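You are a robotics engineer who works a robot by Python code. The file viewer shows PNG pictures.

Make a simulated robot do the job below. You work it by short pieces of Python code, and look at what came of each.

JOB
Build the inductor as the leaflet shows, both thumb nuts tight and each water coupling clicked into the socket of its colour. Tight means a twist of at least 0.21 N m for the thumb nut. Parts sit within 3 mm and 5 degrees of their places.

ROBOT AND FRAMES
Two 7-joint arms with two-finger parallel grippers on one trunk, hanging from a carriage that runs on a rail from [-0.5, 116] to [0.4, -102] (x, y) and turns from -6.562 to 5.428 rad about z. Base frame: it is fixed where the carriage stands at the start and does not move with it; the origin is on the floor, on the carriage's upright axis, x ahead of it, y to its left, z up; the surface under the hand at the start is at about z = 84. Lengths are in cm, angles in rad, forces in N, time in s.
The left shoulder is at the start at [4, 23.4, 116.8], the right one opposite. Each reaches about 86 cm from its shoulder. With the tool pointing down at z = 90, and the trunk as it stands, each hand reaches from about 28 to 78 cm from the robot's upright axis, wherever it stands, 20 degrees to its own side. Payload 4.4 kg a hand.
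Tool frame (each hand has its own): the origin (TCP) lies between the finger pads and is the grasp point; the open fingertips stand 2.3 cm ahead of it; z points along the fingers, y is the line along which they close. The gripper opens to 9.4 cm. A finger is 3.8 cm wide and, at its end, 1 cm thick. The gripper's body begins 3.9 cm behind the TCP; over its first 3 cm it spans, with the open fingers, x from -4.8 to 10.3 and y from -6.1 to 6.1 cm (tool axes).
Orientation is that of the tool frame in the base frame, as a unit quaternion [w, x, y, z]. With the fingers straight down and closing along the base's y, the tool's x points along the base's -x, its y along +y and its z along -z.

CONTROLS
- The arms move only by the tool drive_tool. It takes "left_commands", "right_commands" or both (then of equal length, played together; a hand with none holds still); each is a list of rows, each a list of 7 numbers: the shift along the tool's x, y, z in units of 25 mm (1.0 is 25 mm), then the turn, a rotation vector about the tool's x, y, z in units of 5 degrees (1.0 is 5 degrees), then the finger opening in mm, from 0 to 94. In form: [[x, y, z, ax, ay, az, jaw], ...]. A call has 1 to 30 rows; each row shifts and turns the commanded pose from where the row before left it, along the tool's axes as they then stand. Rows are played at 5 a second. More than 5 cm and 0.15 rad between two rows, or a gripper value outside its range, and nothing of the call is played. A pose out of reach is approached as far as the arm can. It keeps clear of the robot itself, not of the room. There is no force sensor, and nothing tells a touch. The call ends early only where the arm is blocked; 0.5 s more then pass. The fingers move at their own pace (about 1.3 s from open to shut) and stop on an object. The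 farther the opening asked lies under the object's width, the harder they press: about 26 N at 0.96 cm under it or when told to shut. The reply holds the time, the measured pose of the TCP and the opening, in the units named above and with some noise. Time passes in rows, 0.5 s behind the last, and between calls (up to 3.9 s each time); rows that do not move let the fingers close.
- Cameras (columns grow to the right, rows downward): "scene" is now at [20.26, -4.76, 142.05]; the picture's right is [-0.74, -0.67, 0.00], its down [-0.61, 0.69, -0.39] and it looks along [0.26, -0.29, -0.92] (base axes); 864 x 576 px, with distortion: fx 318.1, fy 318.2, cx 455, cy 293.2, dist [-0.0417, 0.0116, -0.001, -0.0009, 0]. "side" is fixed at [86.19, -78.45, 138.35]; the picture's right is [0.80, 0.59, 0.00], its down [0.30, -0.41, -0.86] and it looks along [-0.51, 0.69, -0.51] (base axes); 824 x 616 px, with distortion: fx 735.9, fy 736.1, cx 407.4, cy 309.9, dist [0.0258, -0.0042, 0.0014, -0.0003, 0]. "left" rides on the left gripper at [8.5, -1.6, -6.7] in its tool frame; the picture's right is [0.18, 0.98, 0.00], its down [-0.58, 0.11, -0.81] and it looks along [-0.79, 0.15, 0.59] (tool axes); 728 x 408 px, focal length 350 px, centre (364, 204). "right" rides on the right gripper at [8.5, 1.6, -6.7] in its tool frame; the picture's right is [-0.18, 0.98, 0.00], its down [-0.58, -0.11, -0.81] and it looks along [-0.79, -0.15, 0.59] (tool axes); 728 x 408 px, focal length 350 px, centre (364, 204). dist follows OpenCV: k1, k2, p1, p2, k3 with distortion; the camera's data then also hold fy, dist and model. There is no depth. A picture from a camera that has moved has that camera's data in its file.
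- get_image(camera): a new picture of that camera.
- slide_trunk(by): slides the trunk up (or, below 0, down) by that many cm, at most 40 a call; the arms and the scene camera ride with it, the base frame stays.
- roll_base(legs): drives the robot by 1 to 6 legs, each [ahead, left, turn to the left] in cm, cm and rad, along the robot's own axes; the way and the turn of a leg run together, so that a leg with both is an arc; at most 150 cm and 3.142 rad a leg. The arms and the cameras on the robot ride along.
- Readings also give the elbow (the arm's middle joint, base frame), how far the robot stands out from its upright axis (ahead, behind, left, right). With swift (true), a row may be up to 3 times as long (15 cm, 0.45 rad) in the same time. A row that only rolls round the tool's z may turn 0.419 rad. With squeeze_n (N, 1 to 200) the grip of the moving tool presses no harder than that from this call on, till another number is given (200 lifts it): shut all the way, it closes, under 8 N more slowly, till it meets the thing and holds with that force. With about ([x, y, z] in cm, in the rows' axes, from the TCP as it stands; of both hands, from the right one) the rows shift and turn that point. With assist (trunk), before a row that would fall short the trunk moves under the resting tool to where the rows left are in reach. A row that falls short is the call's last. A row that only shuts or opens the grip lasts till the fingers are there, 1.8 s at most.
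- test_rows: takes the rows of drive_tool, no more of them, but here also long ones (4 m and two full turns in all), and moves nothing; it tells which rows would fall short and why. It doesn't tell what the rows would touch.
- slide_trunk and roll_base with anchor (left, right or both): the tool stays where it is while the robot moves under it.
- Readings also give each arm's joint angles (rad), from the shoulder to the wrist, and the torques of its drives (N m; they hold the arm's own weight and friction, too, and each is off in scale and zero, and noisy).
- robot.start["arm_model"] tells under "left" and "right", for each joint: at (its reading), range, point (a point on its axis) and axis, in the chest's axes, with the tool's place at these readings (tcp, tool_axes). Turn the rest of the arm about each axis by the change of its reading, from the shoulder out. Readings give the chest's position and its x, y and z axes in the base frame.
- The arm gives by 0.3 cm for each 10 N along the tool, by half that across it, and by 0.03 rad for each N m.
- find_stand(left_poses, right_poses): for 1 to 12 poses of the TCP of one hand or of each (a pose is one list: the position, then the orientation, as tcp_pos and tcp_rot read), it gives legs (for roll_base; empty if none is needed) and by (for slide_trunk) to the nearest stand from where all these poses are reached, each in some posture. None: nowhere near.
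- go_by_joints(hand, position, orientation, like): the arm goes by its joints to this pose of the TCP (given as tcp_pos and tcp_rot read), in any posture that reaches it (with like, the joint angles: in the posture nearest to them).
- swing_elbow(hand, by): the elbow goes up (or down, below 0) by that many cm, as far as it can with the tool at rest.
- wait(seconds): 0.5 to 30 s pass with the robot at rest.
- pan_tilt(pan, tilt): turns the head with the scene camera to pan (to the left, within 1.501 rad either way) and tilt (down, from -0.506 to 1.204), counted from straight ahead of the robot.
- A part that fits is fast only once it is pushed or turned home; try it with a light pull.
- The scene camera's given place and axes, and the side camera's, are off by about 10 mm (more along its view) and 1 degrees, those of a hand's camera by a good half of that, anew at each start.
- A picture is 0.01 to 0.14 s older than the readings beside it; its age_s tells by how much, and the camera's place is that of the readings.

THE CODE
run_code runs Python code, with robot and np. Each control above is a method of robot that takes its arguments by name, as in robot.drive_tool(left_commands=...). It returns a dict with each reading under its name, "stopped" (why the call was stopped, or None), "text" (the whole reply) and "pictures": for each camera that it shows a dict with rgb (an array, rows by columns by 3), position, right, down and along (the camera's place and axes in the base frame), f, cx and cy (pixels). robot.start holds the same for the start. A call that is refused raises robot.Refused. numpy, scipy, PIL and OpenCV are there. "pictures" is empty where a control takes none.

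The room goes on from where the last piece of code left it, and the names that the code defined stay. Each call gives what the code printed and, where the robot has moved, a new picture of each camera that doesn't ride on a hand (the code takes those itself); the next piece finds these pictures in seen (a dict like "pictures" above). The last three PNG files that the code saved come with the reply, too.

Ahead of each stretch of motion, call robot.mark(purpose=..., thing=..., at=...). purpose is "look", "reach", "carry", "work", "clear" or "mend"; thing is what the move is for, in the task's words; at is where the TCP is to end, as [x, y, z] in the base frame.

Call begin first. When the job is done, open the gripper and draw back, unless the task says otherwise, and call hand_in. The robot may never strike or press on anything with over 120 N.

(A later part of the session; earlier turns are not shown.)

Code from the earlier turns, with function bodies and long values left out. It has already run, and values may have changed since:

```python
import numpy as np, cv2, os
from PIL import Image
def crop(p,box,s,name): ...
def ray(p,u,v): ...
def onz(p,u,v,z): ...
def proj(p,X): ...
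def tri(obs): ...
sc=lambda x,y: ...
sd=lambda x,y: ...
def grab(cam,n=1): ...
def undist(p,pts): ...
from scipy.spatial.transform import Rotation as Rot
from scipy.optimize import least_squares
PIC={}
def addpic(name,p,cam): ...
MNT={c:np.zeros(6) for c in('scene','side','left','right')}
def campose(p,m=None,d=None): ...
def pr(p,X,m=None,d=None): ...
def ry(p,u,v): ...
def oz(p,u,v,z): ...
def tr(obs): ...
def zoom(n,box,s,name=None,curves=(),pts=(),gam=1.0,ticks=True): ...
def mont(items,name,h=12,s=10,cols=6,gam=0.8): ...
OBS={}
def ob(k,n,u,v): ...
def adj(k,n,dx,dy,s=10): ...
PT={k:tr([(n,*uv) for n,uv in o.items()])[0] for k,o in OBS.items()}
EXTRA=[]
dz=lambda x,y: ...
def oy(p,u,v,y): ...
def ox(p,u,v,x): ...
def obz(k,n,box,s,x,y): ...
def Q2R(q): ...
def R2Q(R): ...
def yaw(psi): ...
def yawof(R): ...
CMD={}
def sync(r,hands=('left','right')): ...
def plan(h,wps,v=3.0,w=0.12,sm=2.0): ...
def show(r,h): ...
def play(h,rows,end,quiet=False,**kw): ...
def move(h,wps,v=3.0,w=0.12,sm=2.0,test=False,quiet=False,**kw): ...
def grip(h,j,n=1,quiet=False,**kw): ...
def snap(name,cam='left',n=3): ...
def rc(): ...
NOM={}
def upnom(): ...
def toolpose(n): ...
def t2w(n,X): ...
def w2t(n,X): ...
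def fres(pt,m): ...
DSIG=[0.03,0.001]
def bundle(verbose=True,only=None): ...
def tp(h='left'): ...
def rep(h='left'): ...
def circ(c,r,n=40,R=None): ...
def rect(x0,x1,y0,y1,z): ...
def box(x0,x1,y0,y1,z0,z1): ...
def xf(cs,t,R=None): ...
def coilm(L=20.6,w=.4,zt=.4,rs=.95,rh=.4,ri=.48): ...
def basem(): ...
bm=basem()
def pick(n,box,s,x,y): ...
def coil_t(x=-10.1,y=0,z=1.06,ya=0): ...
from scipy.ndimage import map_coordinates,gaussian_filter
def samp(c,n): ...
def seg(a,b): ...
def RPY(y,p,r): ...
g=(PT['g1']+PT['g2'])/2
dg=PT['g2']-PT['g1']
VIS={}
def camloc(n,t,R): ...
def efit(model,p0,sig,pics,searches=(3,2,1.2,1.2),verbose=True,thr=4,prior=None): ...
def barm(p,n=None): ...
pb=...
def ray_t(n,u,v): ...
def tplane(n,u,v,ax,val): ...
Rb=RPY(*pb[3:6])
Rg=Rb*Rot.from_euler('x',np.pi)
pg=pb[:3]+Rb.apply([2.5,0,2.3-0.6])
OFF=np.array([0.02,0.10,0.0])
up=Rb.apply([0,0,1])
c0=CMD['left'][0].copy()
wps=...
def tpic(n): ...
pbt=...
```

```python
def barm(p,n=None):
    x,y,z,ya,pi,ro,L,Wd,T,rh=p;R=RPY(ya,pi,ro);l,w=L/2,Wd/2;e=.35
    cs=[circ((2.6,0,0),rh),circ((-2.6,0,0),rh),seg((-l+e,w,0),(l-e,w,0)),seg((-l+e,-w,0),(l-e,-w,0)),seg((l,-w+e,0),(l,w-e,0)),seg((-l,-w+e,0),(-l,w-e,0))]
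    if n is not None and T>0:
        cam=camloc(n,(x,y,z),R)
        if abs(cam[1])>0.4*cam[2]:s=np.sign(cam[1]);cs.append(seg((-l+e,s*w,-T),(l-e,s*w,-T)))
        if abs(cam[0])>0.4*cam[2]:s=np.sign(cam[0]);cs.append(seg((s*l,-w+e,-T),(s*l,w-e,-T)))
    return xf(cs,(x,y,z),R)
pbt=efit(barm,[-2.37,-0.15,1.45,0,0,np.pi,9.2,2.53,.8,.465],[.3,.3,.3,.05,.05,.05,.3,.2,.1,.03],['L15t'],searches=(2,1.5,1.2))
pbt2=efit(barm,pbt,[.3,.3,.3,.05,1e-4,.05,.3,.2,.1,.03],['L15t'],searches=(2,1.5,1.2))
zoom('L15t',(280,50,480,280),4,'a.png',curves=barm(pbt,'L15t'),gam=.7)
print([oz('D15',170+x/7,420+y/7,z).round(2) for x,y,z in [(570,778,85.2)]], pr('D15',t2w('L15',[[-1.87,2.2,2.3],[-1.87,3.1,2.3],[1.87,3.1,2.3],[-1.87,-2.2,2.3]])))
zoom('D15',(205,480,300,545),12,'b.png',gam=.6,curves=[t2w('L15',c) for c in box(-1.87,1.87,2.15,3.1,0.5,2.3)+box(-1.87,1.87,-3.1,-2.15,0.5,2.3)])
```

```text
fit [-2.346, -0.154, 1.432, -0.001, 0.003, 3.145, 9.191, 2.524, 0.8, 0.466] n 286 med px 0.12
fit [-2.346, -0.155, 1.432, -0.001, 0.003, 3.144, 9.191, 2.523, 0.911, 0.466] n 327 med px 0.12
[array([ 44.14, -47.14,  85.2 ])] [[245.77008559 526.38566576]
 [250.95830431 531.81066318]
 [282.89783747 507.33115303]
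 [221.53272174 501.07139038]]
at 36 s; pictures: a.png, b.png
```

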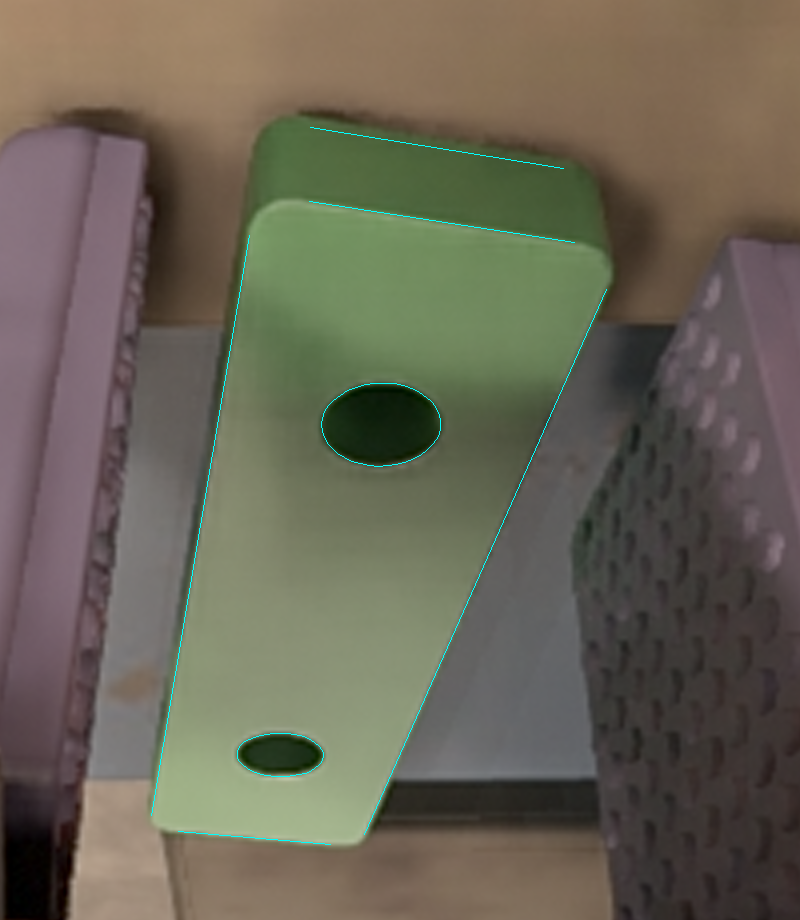

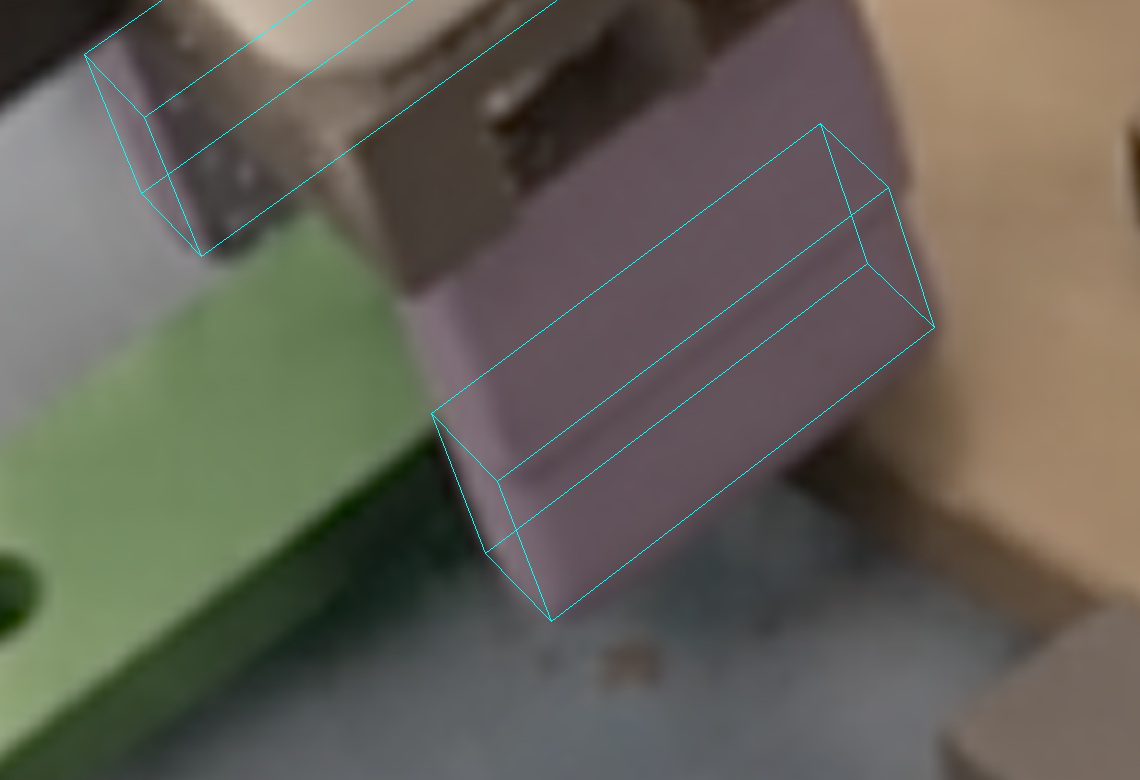

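```python
c0=CMD['left'][0].copy();Rc=CMD['left'][1]
rows,end=plan('left',[(c0+Rc.apply([0.15,-0.15,-0.2]),None,None,0.5)],sm=0.3)
rows+=[[0,0,0,0,0,0,0]];end[2]=0
r=play('left',rows,end)
snap('L16')
pbt=efit(barm,[-2.5,0,1.65,0,0,np.pi,9.19,2.524,.91,.466],[.3,.3,.3,.05,.05,.05,.01,.01,.01,.01],[tpic('L16')],searches=(4,2,1.2))
zoom('L16t',(280,50,480,280),4,'a.png',curves=barm(pbt,'L16t'),gam=.7)
```

```text
t=36.8 stop=None tcp=[ 41.13 -44.8   87.93] yaw=-1.7648 err=[-0.03  0.15  0.05] rerr=[-0.0006  0.0043 -0.0006] gap=2.49 q=[1.281, 0.129, -1.611, 0.97, 1.401, -1.508, 0.009] tq=[23.51, -1.3, 6.64, 0.81, 0.15, -0.14, 0.02] elbow=[44.47, -15.89, 111.76] chest=[0.01, 0.05, 122.46]
fit [-2.532, -0.023, 1.658, -0.006, 0.005, 3.143, 9.193, 2.52, 1.109, 0.468] n 256 med px 0.13
at 37 s; pictures: scene, side, a.png
```

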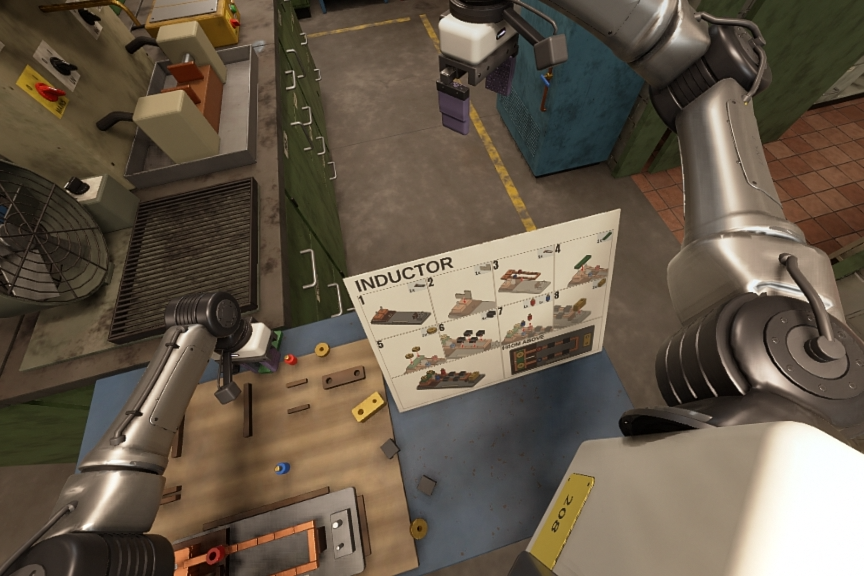

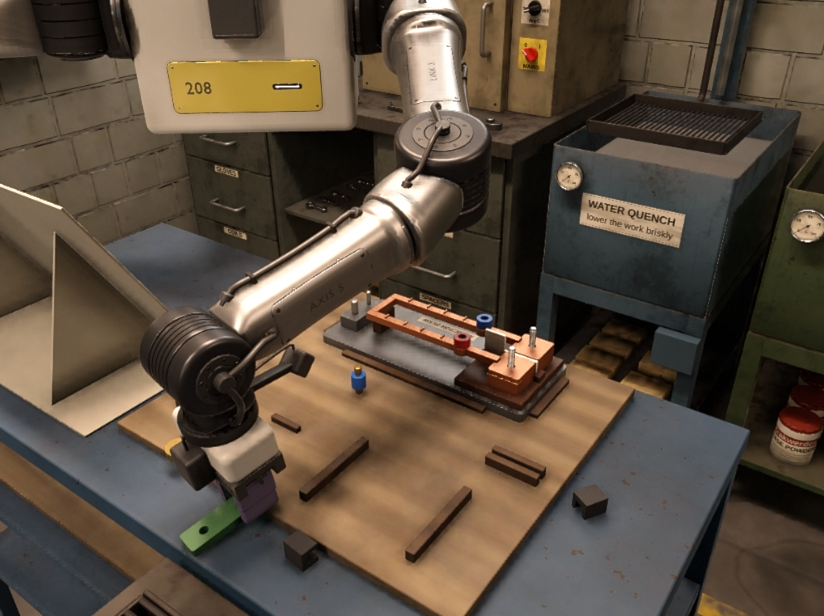

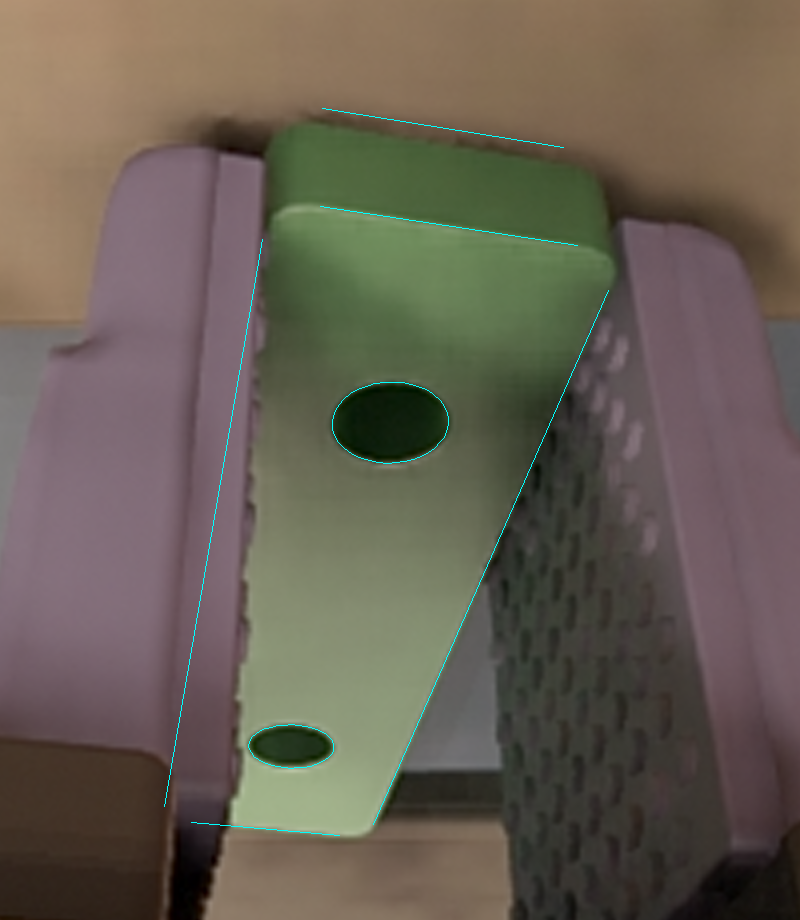

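```python
robot.mark(purpose="carry",thing="green clamp bar",at=[53.65,-9.72,92.3])
c0=CMD['left'][0].copy();Rp=yaw(-np.pi/2+0.002)
tg=np.array([53.65,-9.72,95.3])-OFF
r=move('left',[(c0+up*3,None,None,1.5),((44,-37,96),Rp,None),((53.0,-12,97),None,None),(tg+[0,0,1.0],None,None,2),(tg,None,None,1.0)])
rep();snap('L17');snap('D17','side',6)
pbt=efit(barm,[-2.53,0,1.66,0,0,np.pi,9.19,2.524,0,.466],[.3,.3,.3,.05,.05,.05,0,0,0,0],[tpic('L17')],searches=(3,2,1.2))
zoom('L17',(200,0,560,300),4,'a.png',curves=bm+[t2w('L17',c) for c in barm(pbt)],gam=.7);zoom('D17',(470,290,570,390),11,'b.png',gam=.8,curves=bm[-8:]+[t2w('L17',c) for c in barm(pbt)])
```

```text
t=40.9 stop=None tcp=[53.62 -9.73 95.35] yaw=-1.5708 err=[-0.01  0.09  0.05] rerr=[ 0.0014 -0.0014 -0.002 ] gap=2.49 q=[1.244, 1.264, -1.532, 2.1, 1.346, -1.388, 0.188] tq=[12.27, 3.86, 7.7, 1.51, -0.07, 0.05, 0.02] elbow=[56.74, 22.15, 118.36] chest=[0.0, -0.05, 122.6]
cam-tcp [53.67 -9.8  95.4 ] err [0.04 0.02 0.1 ] rerr [ 0.0003  0.0006 -0.0034]
fit [-2.52, -0.025, 1.65, -0.007, 0.005, 3.143, 9.19, 2.524, 0.0, 0.466] n 214 med px 0.15
at 41 s; pictures: scene, side, a.png, b.png
```

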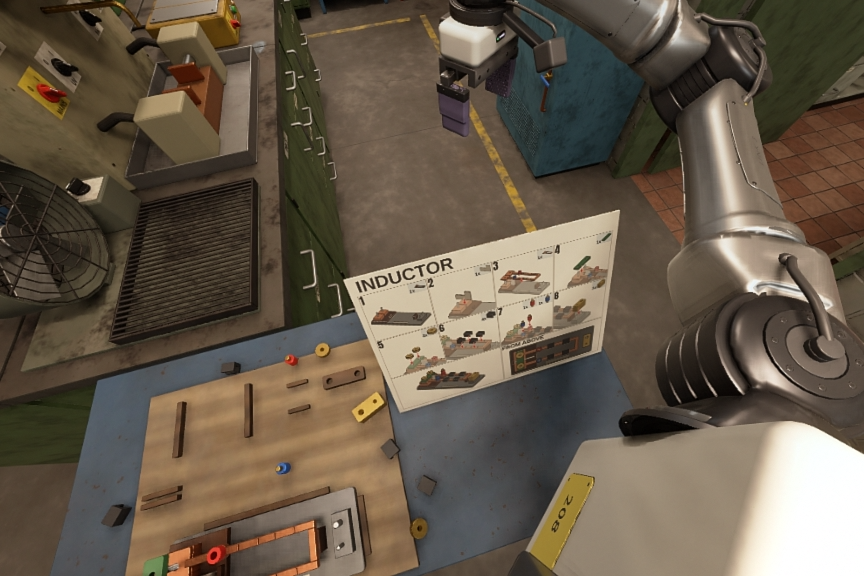

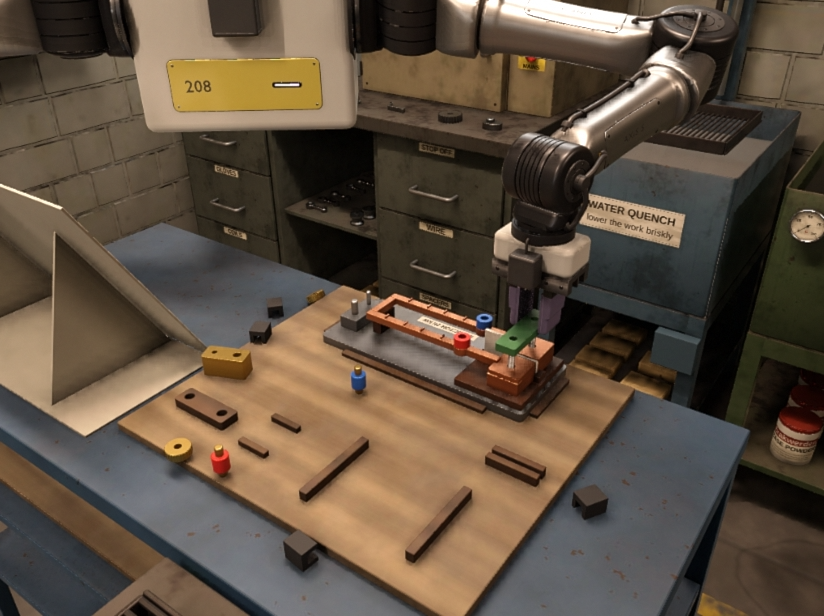

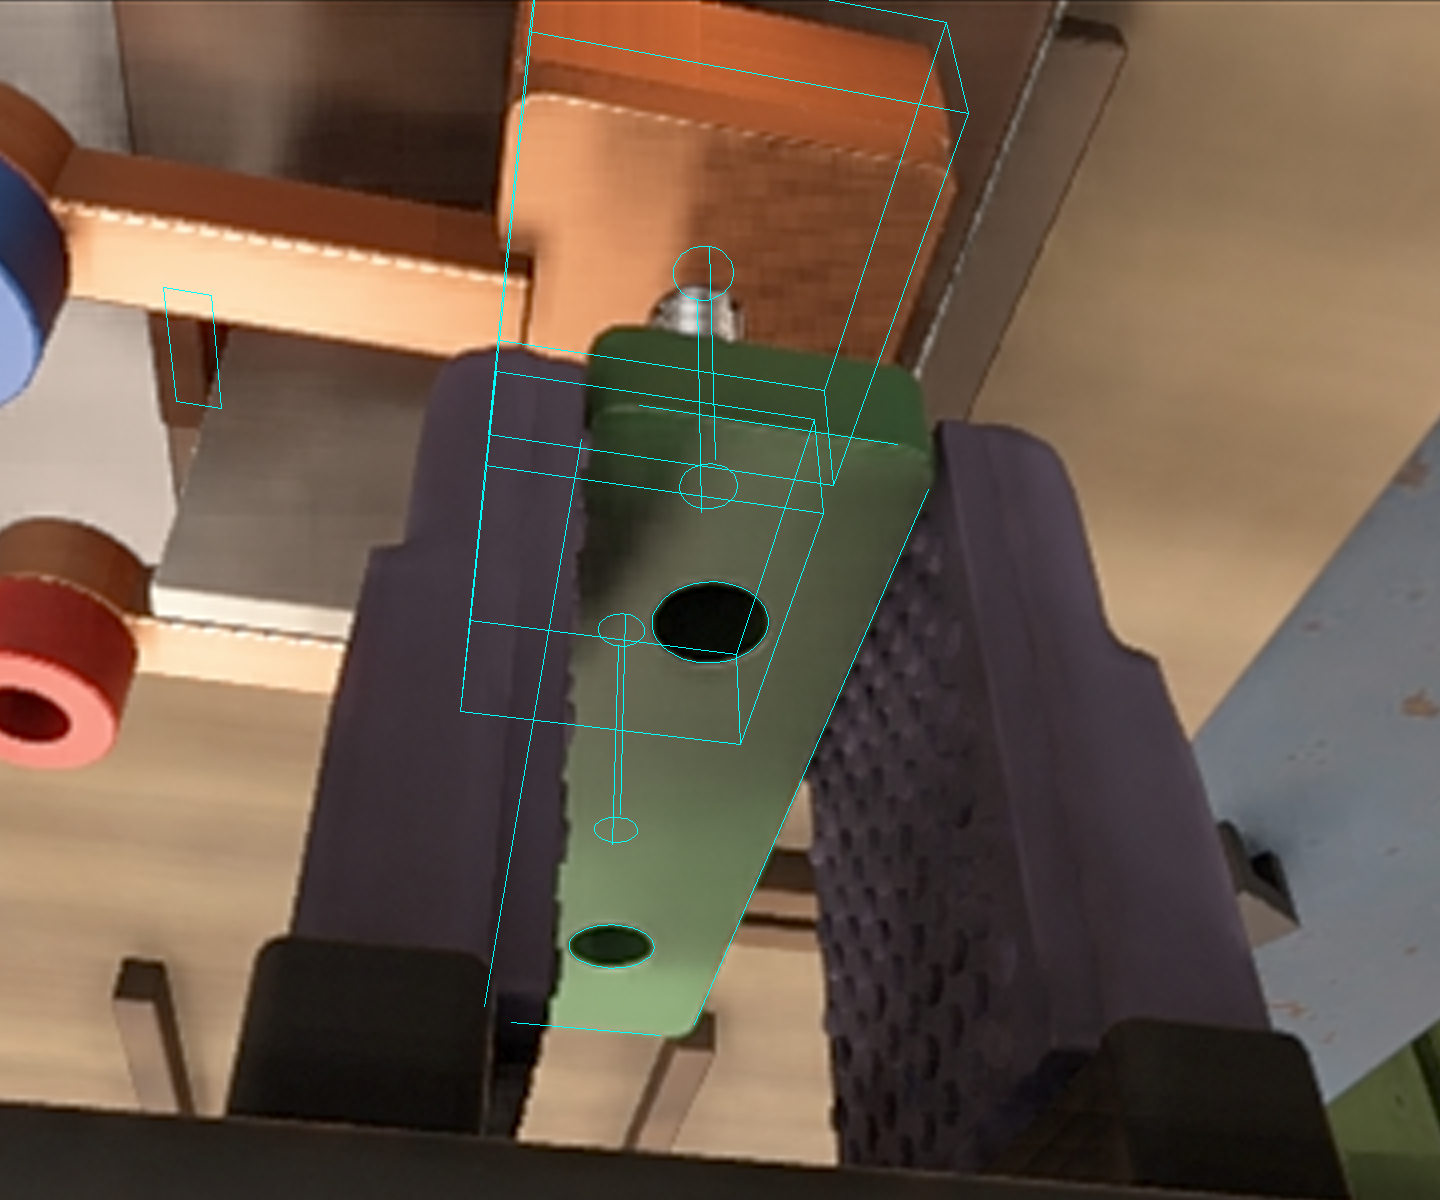

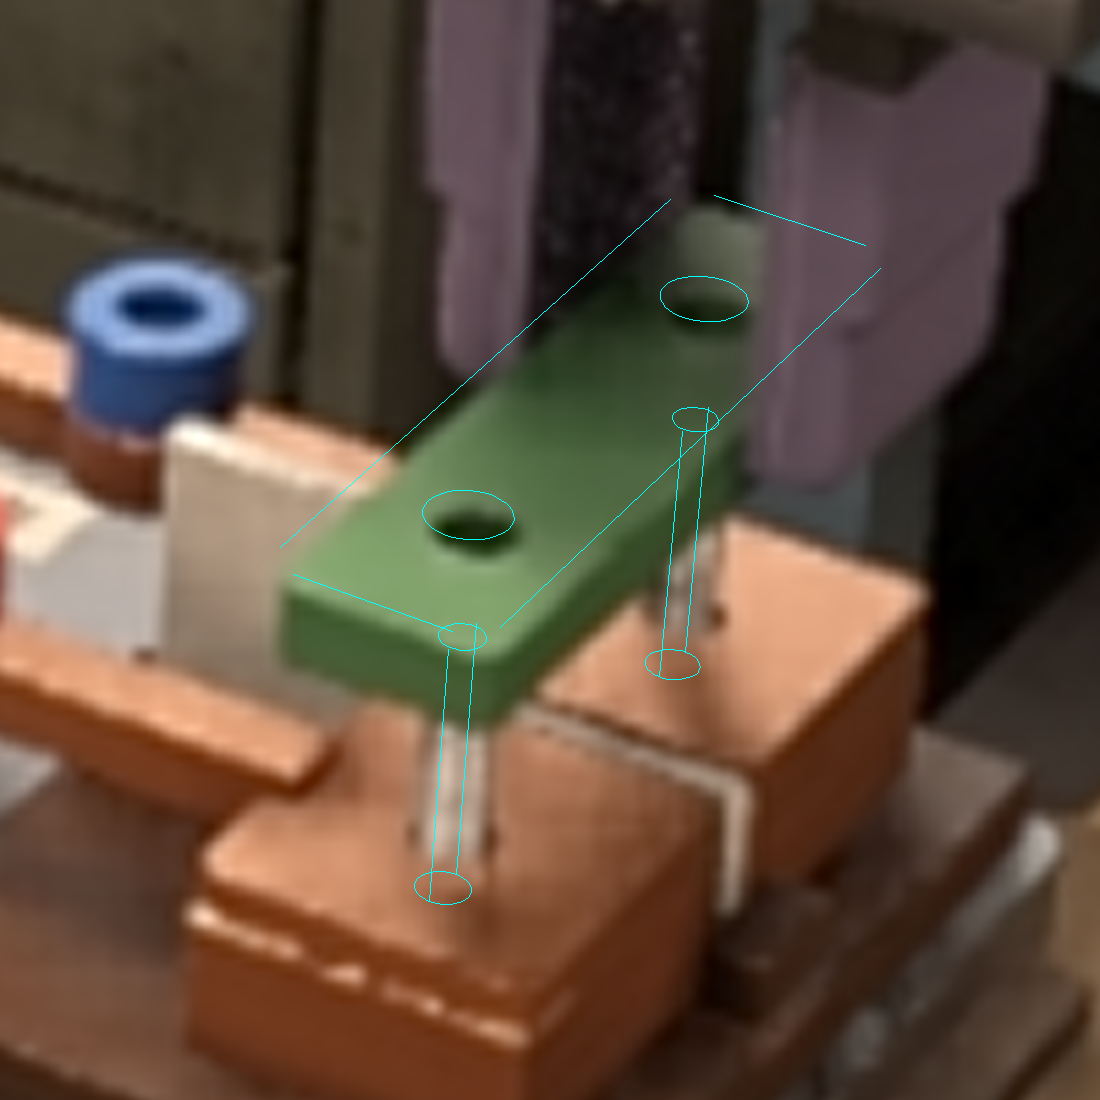

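```python
snap('S17','scene',4)
for k,q in {'rs2':(792,398),'bs2':(926,287),'stud1':(1093,467),'stud2':(1219,348)}.items():
    if k[0]!='s':obz(k,'D',(330,270),6,*q)
obz('rs2','L17',(200,0),4,30,711)
obz('barF','D',(470,290),11,475,533);obz('barN','D',(470,290),11,707,315)
obz('barF','L17',(200,0),4,611.5,946);obz('barN','L17',(200,0),4,710,622)
obz('s2base','L17',(200,0),4,697,320);obz('s2base','D',(330,270),6,1213,457)
obz('legend','L17',(200,0),4,530,281);obz('legend','D',(330,270),6,1150,404)
obz('tabA','L17',(200,0),4,153,600);obz('tabA','D',(330,270),6,938,353)
ob('rs2','S17',215,554)
its=[('rs2','D15'),('bs2','D15'),('s2base','D15'),('legend','D15'),('tabA','D15'),('barF','D17'),('barN','D17')]
mont([(k,n,*OBS[k]['D']) for k,n in its]+[(k,'L17',*OBS[k]['L17']) for k in('rs2','s2base','legend','tabA')]+[('rs2','S17',*OBS['rs2']['S17'])],'a.png',h=12,s=10,gam=.7)
zoom('L17',(0,0,728,408),2,'b.png',gam=.8)
```

```text
at 41 s; pictures: a.png, b.png
```

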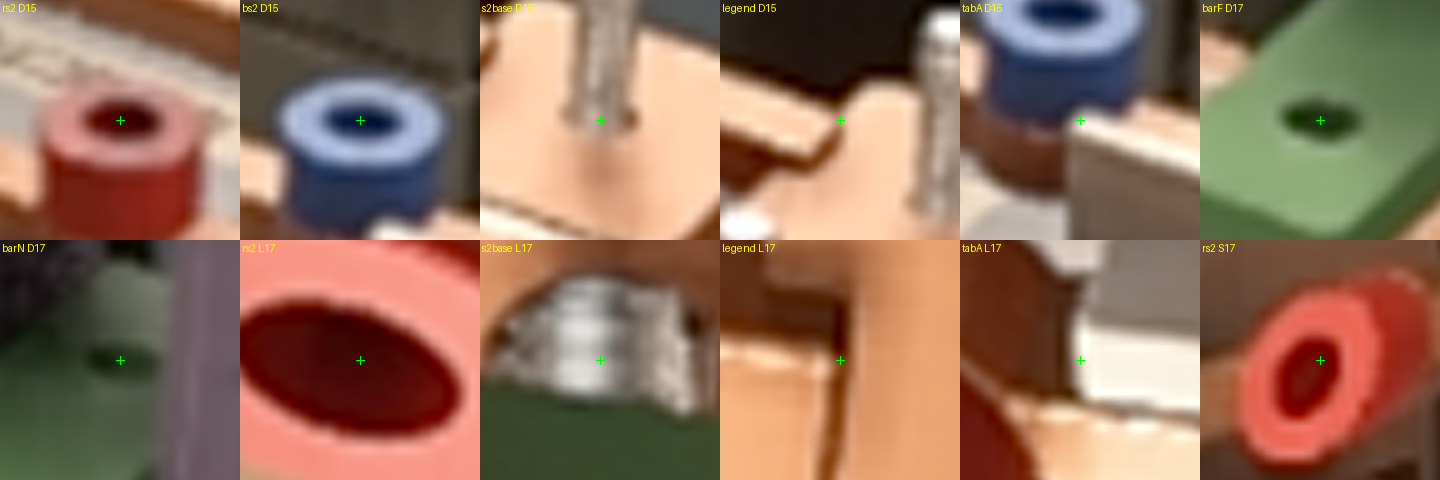

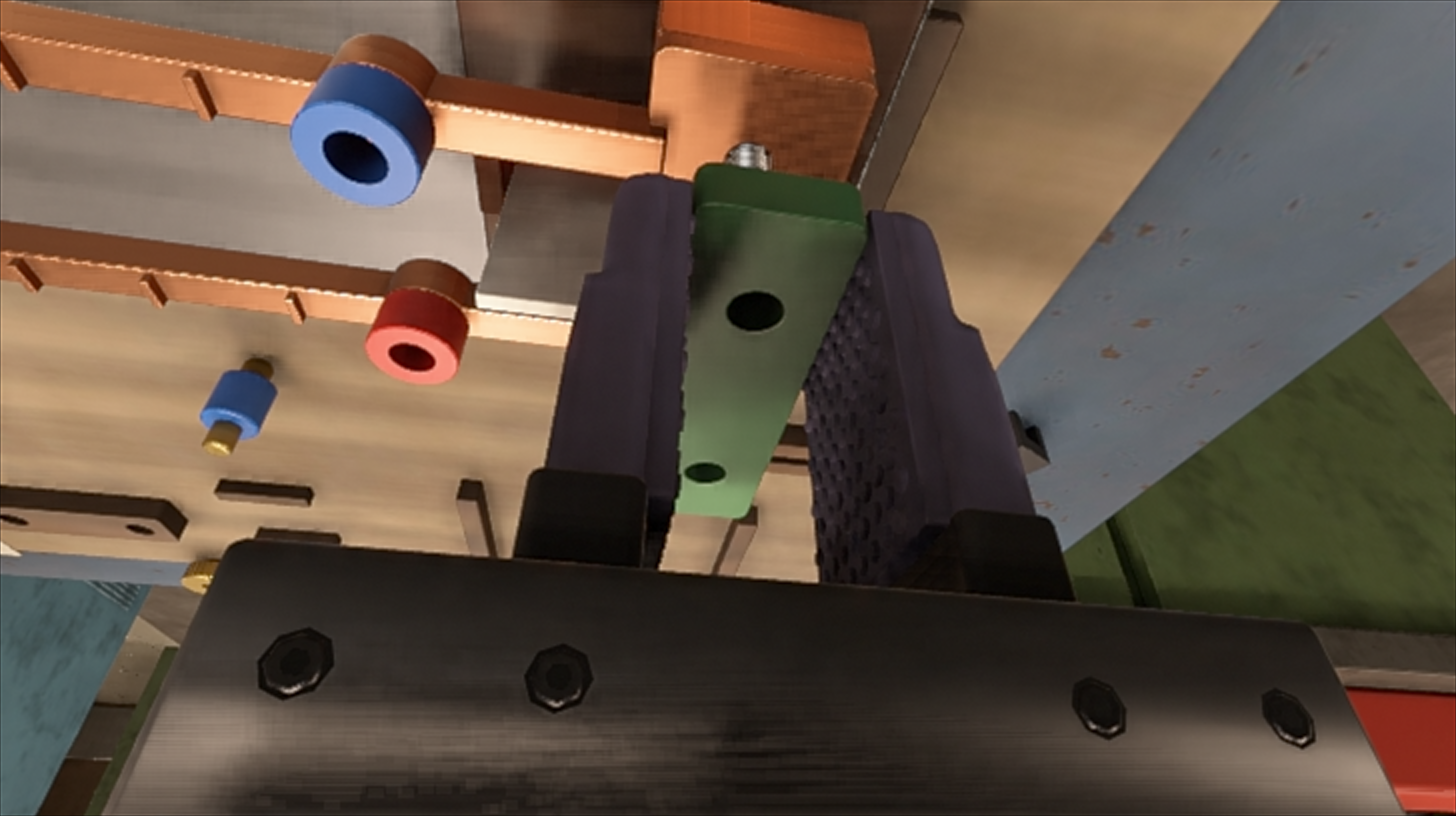

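```python
from scipy.ndimage import label
def hole(n,u,v,h=14):
    a=PIC[n]['rgbf'].sum(-1);s=4
    gx,gy=np.meshgrid(u+np.arange(-h*s,h*s+1)/s,v+np.arange(-h*s,h*s+1)/s)
    z=map_coordinates(a,[gy-.5,gx-.5],order=1,mode='nearest');c=h*s;z0=np.median(z[c-4:c+5,c-4:c+5])
    th=z0+0.25*(np.percentile(z,75)-z0)
    for it in range(3):
        lb,_=label(z<th);m=lb==lb[c,c];ring=cv2.dilate(m.astype(np.uint8),np.ones((17,17)))>cv2.dilate(m.astype(np.uint8),np.ones((11,11)))
        th=(np.median(z[m])+np.median(z[ring]))/2
    return np.array([gx[m].mean(),gy[m].mean()]),m.sum()/s/s
for k,n,u,v,h in[('rs2','L17',205.6,178.6,16),('bs2','L17',178,78.5,22),('redsock','L9',287,256,18),('bluesock','L9',430,268.5,18),('g2','L15',375.4,156,20),('g1','L15',350,238.4,14),('barN','L17',377.5,155.5,19),('barF','L17',352.9,236.5,13)]:
    c,A=hole(n,u,v,h);print(k,n,c.round(1),round(A));ob(k,n,*c)
for k,n,dx,dy in[('rs2','D',3,1),('bs2','D',2,0),('s2base','D',1,1),('legend','D',2,-2),('tabA','D',-2,0),('barN','D',3,0),('barF','D',1,0),('rs2','S17',-12,17),('legend','L17',0,-3),('tabA','L17',0,0)]:adj(k,n,dx,dy)
OBS.pop('s2base')
ob('blue plug top','L17',108.7,224);ob('br1','L17',70,264.5);ob('br2','L17',6.6,260)
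mont([(k,'L17',*OBS[k]['L17']) for k in('blue plug top','br1','br2')]+[(k,'L9',*OBS[k]['L9']) for k in('redsock','bluesock')],'a.png',h=14,s=10,cols=5,gam=.7)
upnom();print(NOM['left'][1],[np.std([p['tR'].inv().apply(p['t0']-p['tcp']) for n,p in PIC.items() if p['cam']=='left' and 'tcp' in p and n[-1]!='t'],0)])
```

```text
rs2 L17 [205.9 178.7] 242
bs2 L17 [177.7  78.9] 620
redsock L9 [287.1 256.1] 311
bluesock L9 [430.7 269.1] 247
g2 L15 [375.3 156.1] 485
g1 L15 [350.1 238.6] 176
barN L17 [377.5 155.7] 452
barF L17 [352.7 236.4] 165
[ 8.55 -1.65 -6.65] [array([0.08665225, 0.08421184, 0.05953397])]
at 41 s; pictures: a.png
```

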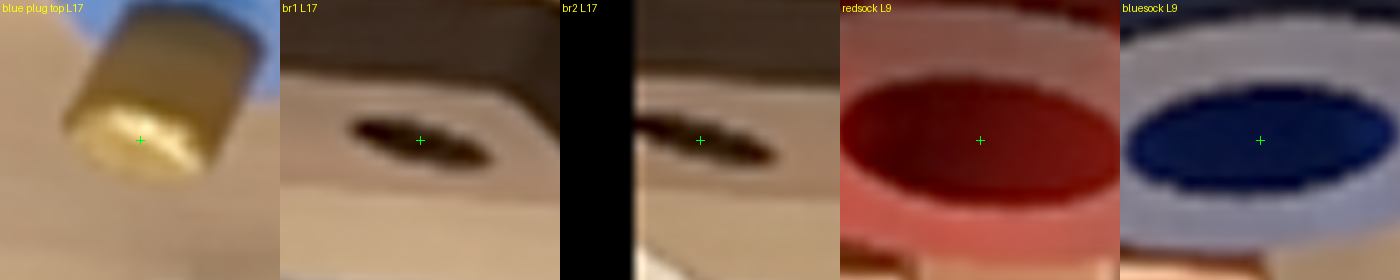

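```python
def upnom():
    h='left';ps=[p for n,p in PIC.items() if p['cam']==h and 'tcp' in p and n[-1]!='t']
    t=np.mean([p['tR'].inv().apply(p['t0']-p['tcp']) for p in ps],0)
    R=Rot.concatenate([p['tR'].inv()*Rot.from_matrix(p['R0']) for p in ps]).mean().as_matrix();NOM[h]=(R,t)
    for n,p in PIC.items():
        if n[-1]=='t':p['R0'],p['t0']=NOM[p['cam']]
upnom();print(NOM['left'][1])
for k,n,dx,dy in[('blue plug top','L17',-2,0),('br1','L17',1,2),('br2','L17',3,0)]:adj(k,n,dx,dy)
for n in('L9','L15','L17'):PIC[n]['sig']=0.4
DSIG[:]=[0.09,0.0016]
def tcpres(pt,m):
    r=[]
    for n,p in PIC.items():
        if p['cam']=='left' and n[-1]!='t' and any(n in o for o in OBS.values()):
            R,t=toolpose(n);r+=list((t-p['tcp'])/0.07)+list((p['tR']*Rot.from_matrix(R).inv()).as_rotvec()/0.0016)
    return np.array(r)
EXTRA.append(tcpres)
def d52(pt,m):
    r=[(np.linalg.norm(pt[a]-pt[b])-5.2)/0.015 for a,b in(('barN','barF'),('g1','g2'),('rs2','bs2'),('stud1','stud2'),('holeR','holeB'),('redsock','bluesock'))]
    return np.array(r+[(pt['rs2'][2]-pt['bs2'][2])/.02])
EXTRA.append(d52)
bundle(only=['stud1','stud2','barF','barN','rs2','bs2','redsock','holeR','legend','tabA','b1mm','b1mm0','nut1','g2','br1'])
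for n in('L1','L2','L3','L4','L6','L9','L15','L17'):
    R,t=toolpose(n);p=PIC[n];print(n,t.round(2),(p['R0']@p['d'][:3]).round(3),(p['R0']@p['d'][3:]).round(4),(p['tcp']-t).round(3),(p['tR']*Rot.from_matrix(R).inv()).as_rotvec().round(4))
print(w2t('L17',[PT['barN'],PT['barF']]).round(2),fres(PT,MNT).round(1))
```

```text
[ 8.44669541 -1.5717963  -6.77918842]
stud1 [ 53.56 -14.88  92.21] [0.04 0.03 0.06] {'S1': 0.5, 'D': 0.2, 'S2': 0.3, 'L1': 0.3, 'R1': 0.1, 'L3': 0.2, 'L6': 0.2}
stud2 [53.53 -9.68 92.21] [0.04 0.03 0.06] {'S1': 0.3, 'D': 0.1, 'L1': 0.7, 'L3': 0.6}
barF [ 53.65 -14.94  93.56] [0.04 0.05 0.06] {'D': 0.0, 'L17': 0.0}
barN [53.64 -9.74 93.59] [0.04 0.05 0.06] {'D': 0.2, 'L17': 0.1}
rs2 [ 46.9  -14.89  91.34] [0.04 0.04 0.06] {'D': 0.2, 'L17': 0.1, 'S17': 0.0}
bs2 [46.87 -9.69 91.34] [0.04 0.04 0.06] {'D': 0.0, 'L17': 0.0}
redsock [ 54.97 -38.91  88.51] [0.04 0.03 0.06] {'S1': 0.2, 'D': 0.0, 'S2': 0.2, 'L2': 0.2, 'R1': 0.1, 'L3': 0.1, 'L9': 0.2}
holeR [ 61.69 -38.89  86.9 ] [0.05 0.04 0.06] {'S1': 0.0, 'D': 0.1, 'S2': 0.2, 'L2': 0.0, 'R1': 0.1, 'L3': 0.1}
legend [51.91 -9.21 90.11] [0.04 0.05 0.07] {'L17': 0.0, 'D': 0.0}
tabA [ 48.64 -12.33  91.72] [0.04 0.05 0.06] {'L17': 0.1, 'D': 0.1}
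b1mm [ 51.63 -16.88  89.03] [0.04 0.03 0.06] {'L6': 0.3, 'D': 0.4, 'L3': 0.0}
b1mm0 [ 51.63 -16.85  87.32] [0.04 0.03 0.07] {'L6': 0.5, 'D': 0.6, 'L3': 0.2}
nut1 [ 29.9  -44.17  86.48] [0.04 0.05 0.08] {'S1': 0.0, 'D': 0.0, 'S2': 0.1, 'L2': 0.0}
g2 [ 41.19 -44.6   86.03] [0.04 0.04 0.07] {'S1': 0.1, 'D': 0.1, 'L2': 0.0, 'L15': 0.1}
br1 [ 29.18 -37.48  86.29] [0.05 0.05 0.08] {'S1': 0.1, 'D': 0.0, 'S2': 0.1, 'L17': 0.1}
scene [ 0.5367  0.6078  0.0277 -0.0075 -0.0246  0.004 ] [0.1329 0.1448 0.1138 0.0021 0.002  0.0017]
side [-0.4561 -0.2813  0.3401  0.0023  0.0018  0.0116] [0.1472 0.1766 0.1089 0.0022 0.0017 0.0016]
left [-0.4266 -0.2171  0.5976 -0.0024 -0.0035 -0.0036] [0.0151 0.0386 0.0401 0.0015 0.0012 0.001 ]
right [-0.2479  0.0534  0.4679  0.0011  0.0019 -0.0018] [0.2076 0.2052 0.1616 0.0046 0.0046 0.0034]
{'fing': array([ 1.86751695,  2.29451048, -2.85429566,  0.10226383])}
cost 68.63997108934547 239
L1 [ 44.86  -0.21 109.65] [0.005 0.071 0.022] [-0.0011  0.0008  0.0017] [-0.     0.049 -0.013] [ 0.0005  0.0013 -0.0001]
L2 [ 27.52 -35.47 115.71] [ 0.05  -0.     0.049] [-0.0011  0.0004  0.0004] [ 0.015 -0.027 -0.002] [-0.0009  0.0012 -0.0006]
L3 [ 50.05 -27.45 103.05] [-0.033  0.081  0.06 ] [ 0.0005  0.0005 -0.0008] [0.084 0.054 0.007] [ 0.     -0.0014  0.0003]
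L4 [ 58.11 -25.26  89.61] [-0.086  0.012 -0.059] [0.0003 0.0006 0.0003] [-0.004  0.039 -0.006] [0.0005 0.001  0.0003]
L6 [ 50.   -12.33  95.04] [-0.002 -0.008  0.08 ] [0.0017 0.0008 0.0001] [0.001 0.001 0.006] [0.0004 0.0009 0.0007]
L9 [ 51.79 -36.35  87.96] [ 0.153 -0.038  0.017] [-0.0003 -0.0008 -0.0004] [ 0.017 -0.111  0.009] [-0.0002 -0.0005 -0.0003]
L15 [ 41.28 -44.98  87.58] [ 0.016  0.072 -0.056] [ 0.0006 -0.0001  0.0014] [ 0.017  0.056 -0.011] [ 0.0001 -0.      0.0014]
L17 [53.67 -9.75 95.3 ] [ 0.054  0.01  -0.054] [ 0.0009 -0.0009  0.0008] [-0.046  0.022  0.049] [ 0.0005 -0.0003  0.0009]
[[ 0.01 -0.03  1.71]
 [-5.19 -0.01  1.74]] [-0.6 -0.1  1.   0.5 -0.1 -0.5  0.1 -0.4  1.6  0.1 -0.5  0.3 -0.1  0.3
  0.3 -0.2 -0.1 -1.  -0.2 -1.1  0.9  0.2 -0.4  1.6 -0.3  0.2  0.8 -0.9
  1.7]
at 41 s; pictures: none, as the robot has not moved
```

```python
def fuse(n,w=0.7):
    """blend the picture's pose toward the arm's reading"""
    p=PIC[n];Rn,tn=NOM[p['cam']];R=p['tR'].as_matrix()@Rn;t=p['tcp']+p['tR'].apply(tn)
    p['d']=np.r_[w*p['R0'].T@(t-p['t0']),0.5*Rot.from_matrix(p['R0'].T@R).as_rotvec()]
_snap=snap
def snap(name,cam='left',n=3):
    p=_snap(name,cam,n)
    if cam=='left':fuse(name)
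    return p
SC=(PT['stud1']+PT['stud2'])/2;bm=basem()
c0=CMD['left'][0].copy()
r=move('left',[(c0+[-0.11,0.06,-0.3],None,None,0.4),(c0+[-0.11,0.06,-1.0],None,None,0.4),(c0+[-0.11,0.06,-2.75],None,None,0.8)],sm=1)
snap('L18');snap('D18','side',6)
pbt=efit(barm,[-2.53,0,1.66,0,0,np.pi,9.19,2.524,0,.466],[.3,.3,.3,.05,.05,.05,0,0,0,0],[tpic('L18')],searches=(3,2,1.2))
zoom('L18',(200,0,560,300),3.5,'a.png',gam=.7);zoom('D18',(470,300,570,400),10,'b.png',gam=.8)
```

```text
t=42.4 stop=None tcp=[53.46 -9.67 92.49] yaw=-1.5736 err=[-0.06  0.09 -0.06] rerr=[ 0.0014 -0.0014 -0.0048] gap=2.49 q=[1.194, 1.246, -1.553, 2.073, 1.297, -1.335, 0.194] tq=[12.28, 3.99, 8.11, 1.02, -0.12, 0.02, 0.02] elbow=[56.55, 21.72, 117.37] chest=[0.0, -0.04, 122.59]
fit [-2.65, 0.018, 1.765, -0.001, -0.007, 3.148, 9.19, 2.524, 0.0, 0.466] n 177 med px 0.26
at 42 s; pictures: scene, side, a.png, b.png
```

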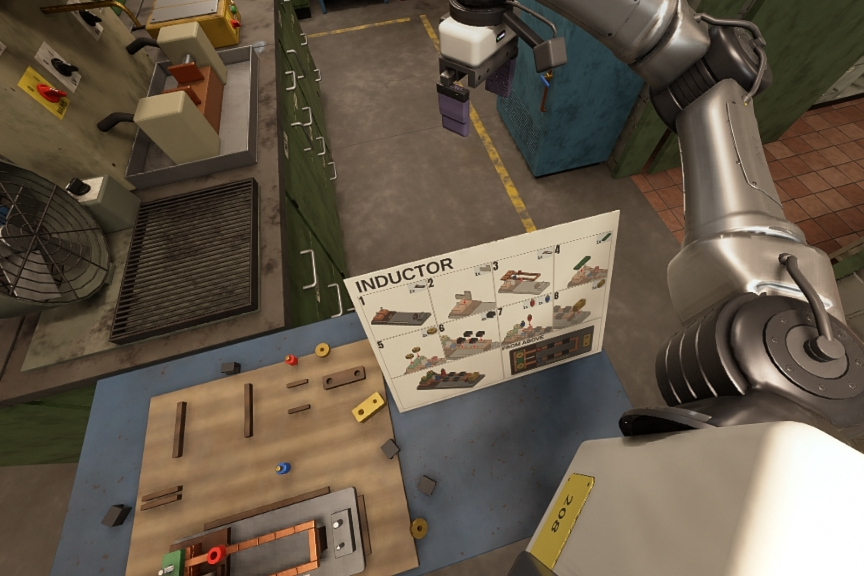

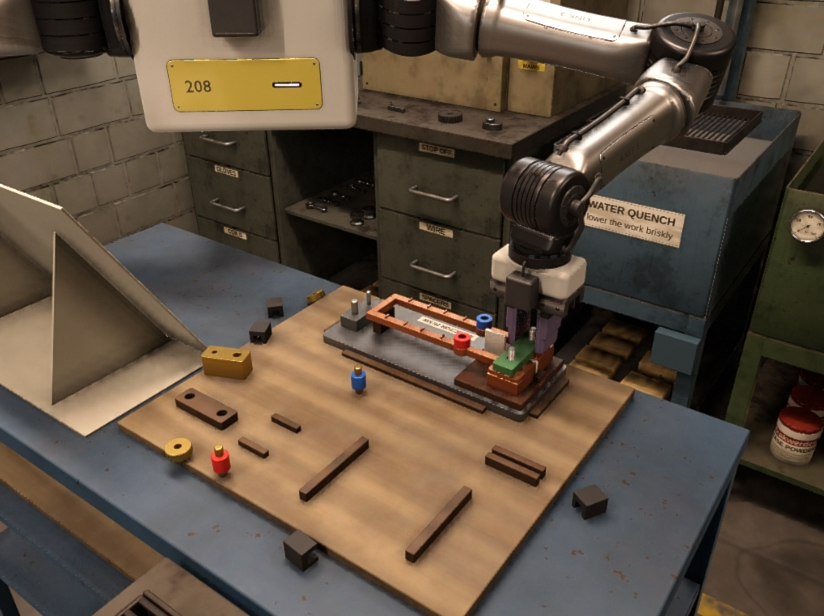

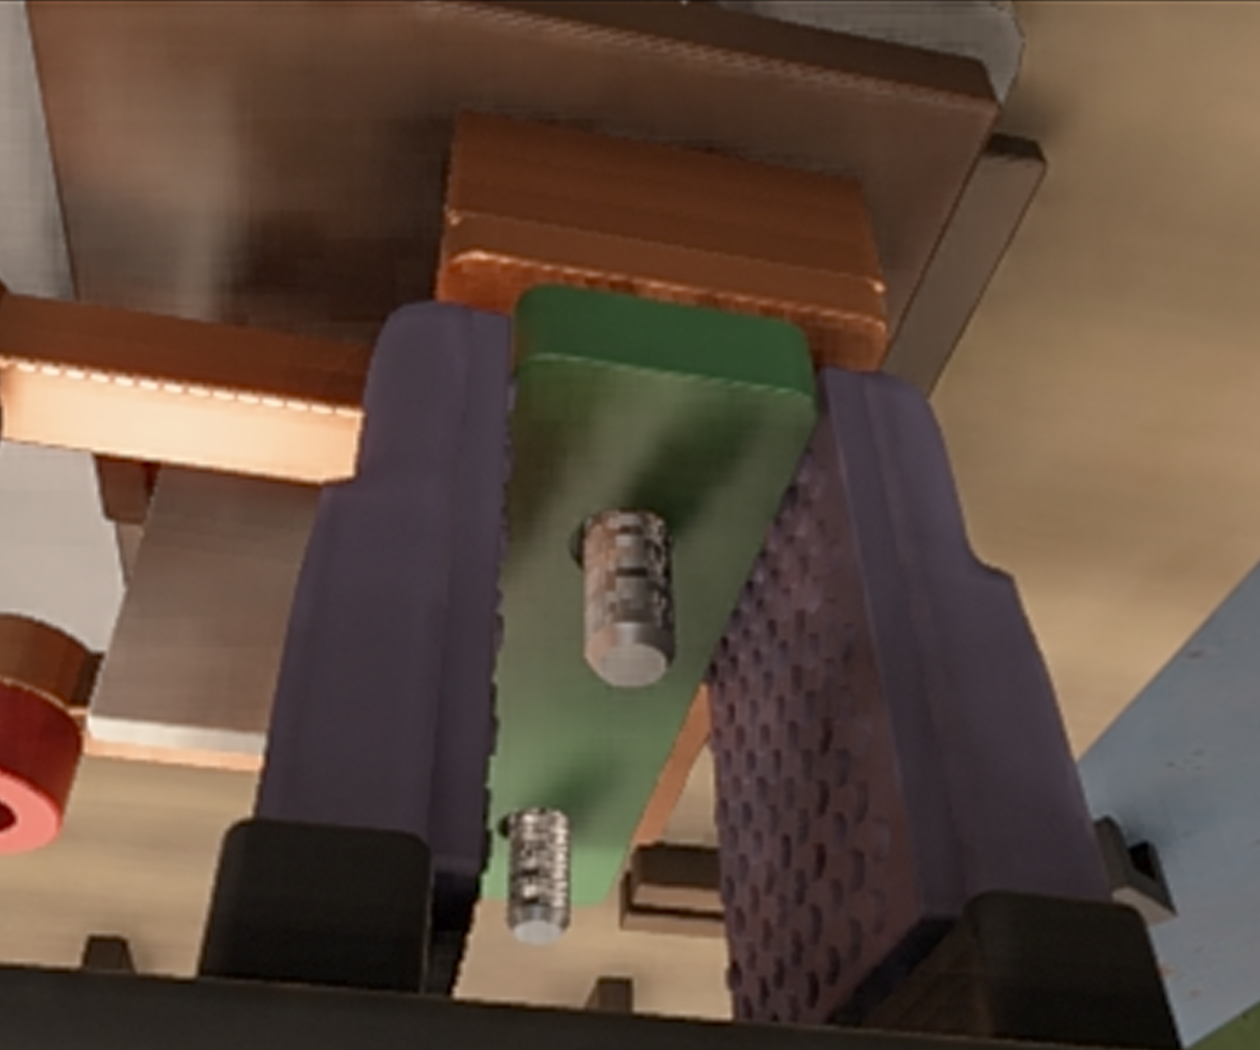

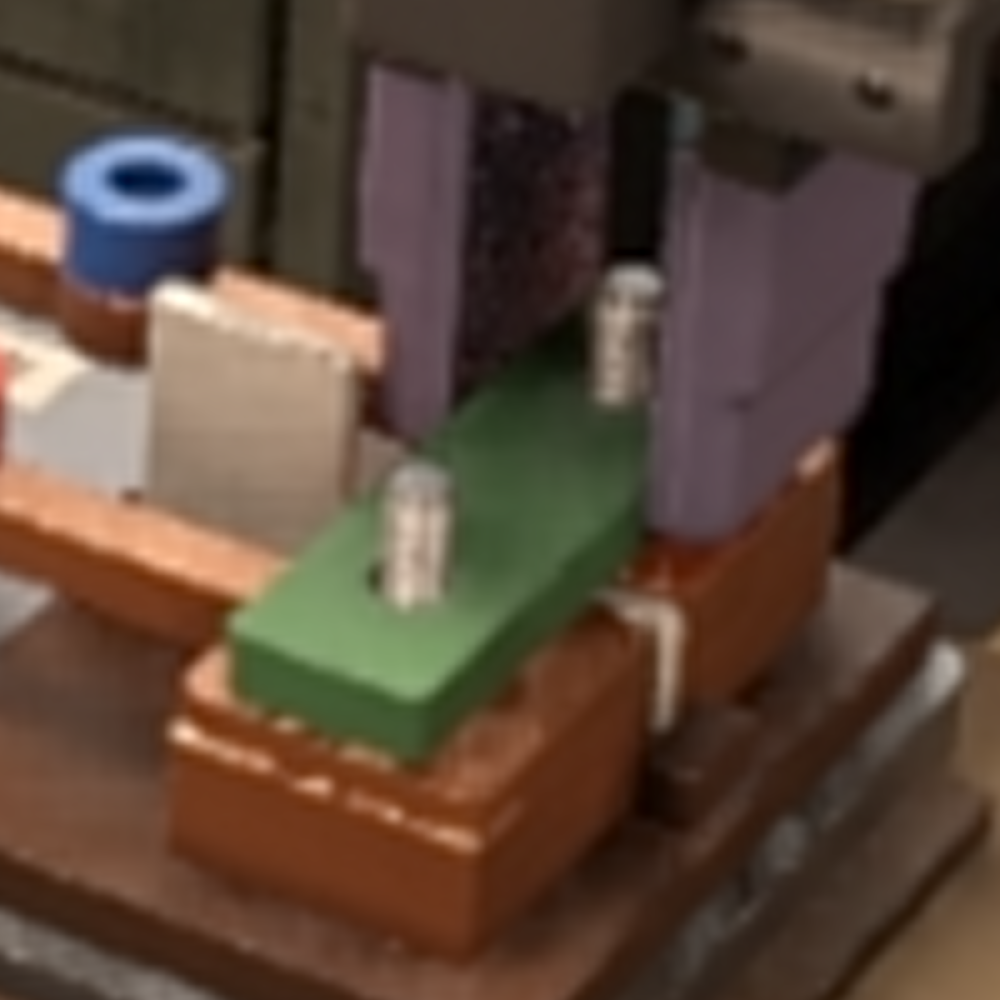

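```python
obz('stud2','L18',(200,0),3.5,635.5,665);obz('stud1','L18',(200,0),3.5,538,930);PIC['L18']['sig']=0.4
def arc(c,r,a0,a1,n=24):
    a=np.linspace(a0,a1,n+1);return np.stack([r*np.cos(a),r*np.sin(a),0*a],1)+np.array(c)
def cylsil(cam,r,z0,z1,bottom=True,top=True,sides=True):
    a=np.arctan2(cam[1],cam[0]);d=np.hypot(cam[0],cam[1]);b=np.arccos(min(r/d,.999));cs=[]
    if top:cs.append(circ((0,0,z1),r))
    if sides:cs+=[seg((r*np.cos(a+s*b),r*np.sin(a+s*b),z0),(r*np.cos(a+s*b),r*np.sin(a+s*b),z1)) for s in(-1,1)]
    if bottom:cs.append(arc((0,0,z0),r,a-b*.9,a+b*.9))
    return cs
def nutm(p,n=None):
    x,y,z,rx,ry_,r,T,rh=p;R=Rot.from_rotvec([rx,ry_,0]);cs=[circ((0,0,0),rh),circ((0,0,0),r)]
    if n is not None and T>0:
        cam=camloc(n,(x,y,z),R)
        if np.hypot(*cam[:2])>0.45*cam[2]:cs+=cylsil(cam,r,-T,0,top=False)
    return xf(cs,(x,y,z),R)
pn1=efit(nutm,[*PT['nut1'],0,0,1.45,1.2,.38],[.1,.1,.1,.1,.1,.2,.3,.1],['D','S1','S2','L2'],searches=(2,1.5,1.2))
X,e=tr([('S1',280+735/3.5,120+1009/3.5),('S2',90+1483/4.5,320+938/4.5),('D',100+538/2.5,260+82/2.5)]);print(X,e)
def multi(items,name,s=12,h=16,gam=.6):
    out=Image.new('RGB',(len(items)*2*h*s,2*h*s))
    for i,(n,X,cs) in enumerate(items):
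        u,v=pr(n,X)[0];out.paste(zoom(n,(u-h,v-h,u+h,v+h),s,curves=cs,gam=gam),(i*2*h*s,0))
    out.save(name)
multi([(n,pn1[:3],nutm(pn1,n)) for n in('D','S1','S2','L2')],'a.png',s=9,h=20)
multi([(n,X,[]) for n in('D','S1','S2')],'b.png',s=14,h=16)
```

```text
fit [29.905, -44.165, 86.45, 0.017, 0.02, 1.369, 0.928, 0.401] n 229 med px 0.13
[17.78305428 -9.40704566 85.47259829] [[-0.6, 0.1], [-0.4, 0.6], [-0.2, 0.0]]
at 42 s; pictures: a.png, b.png
```

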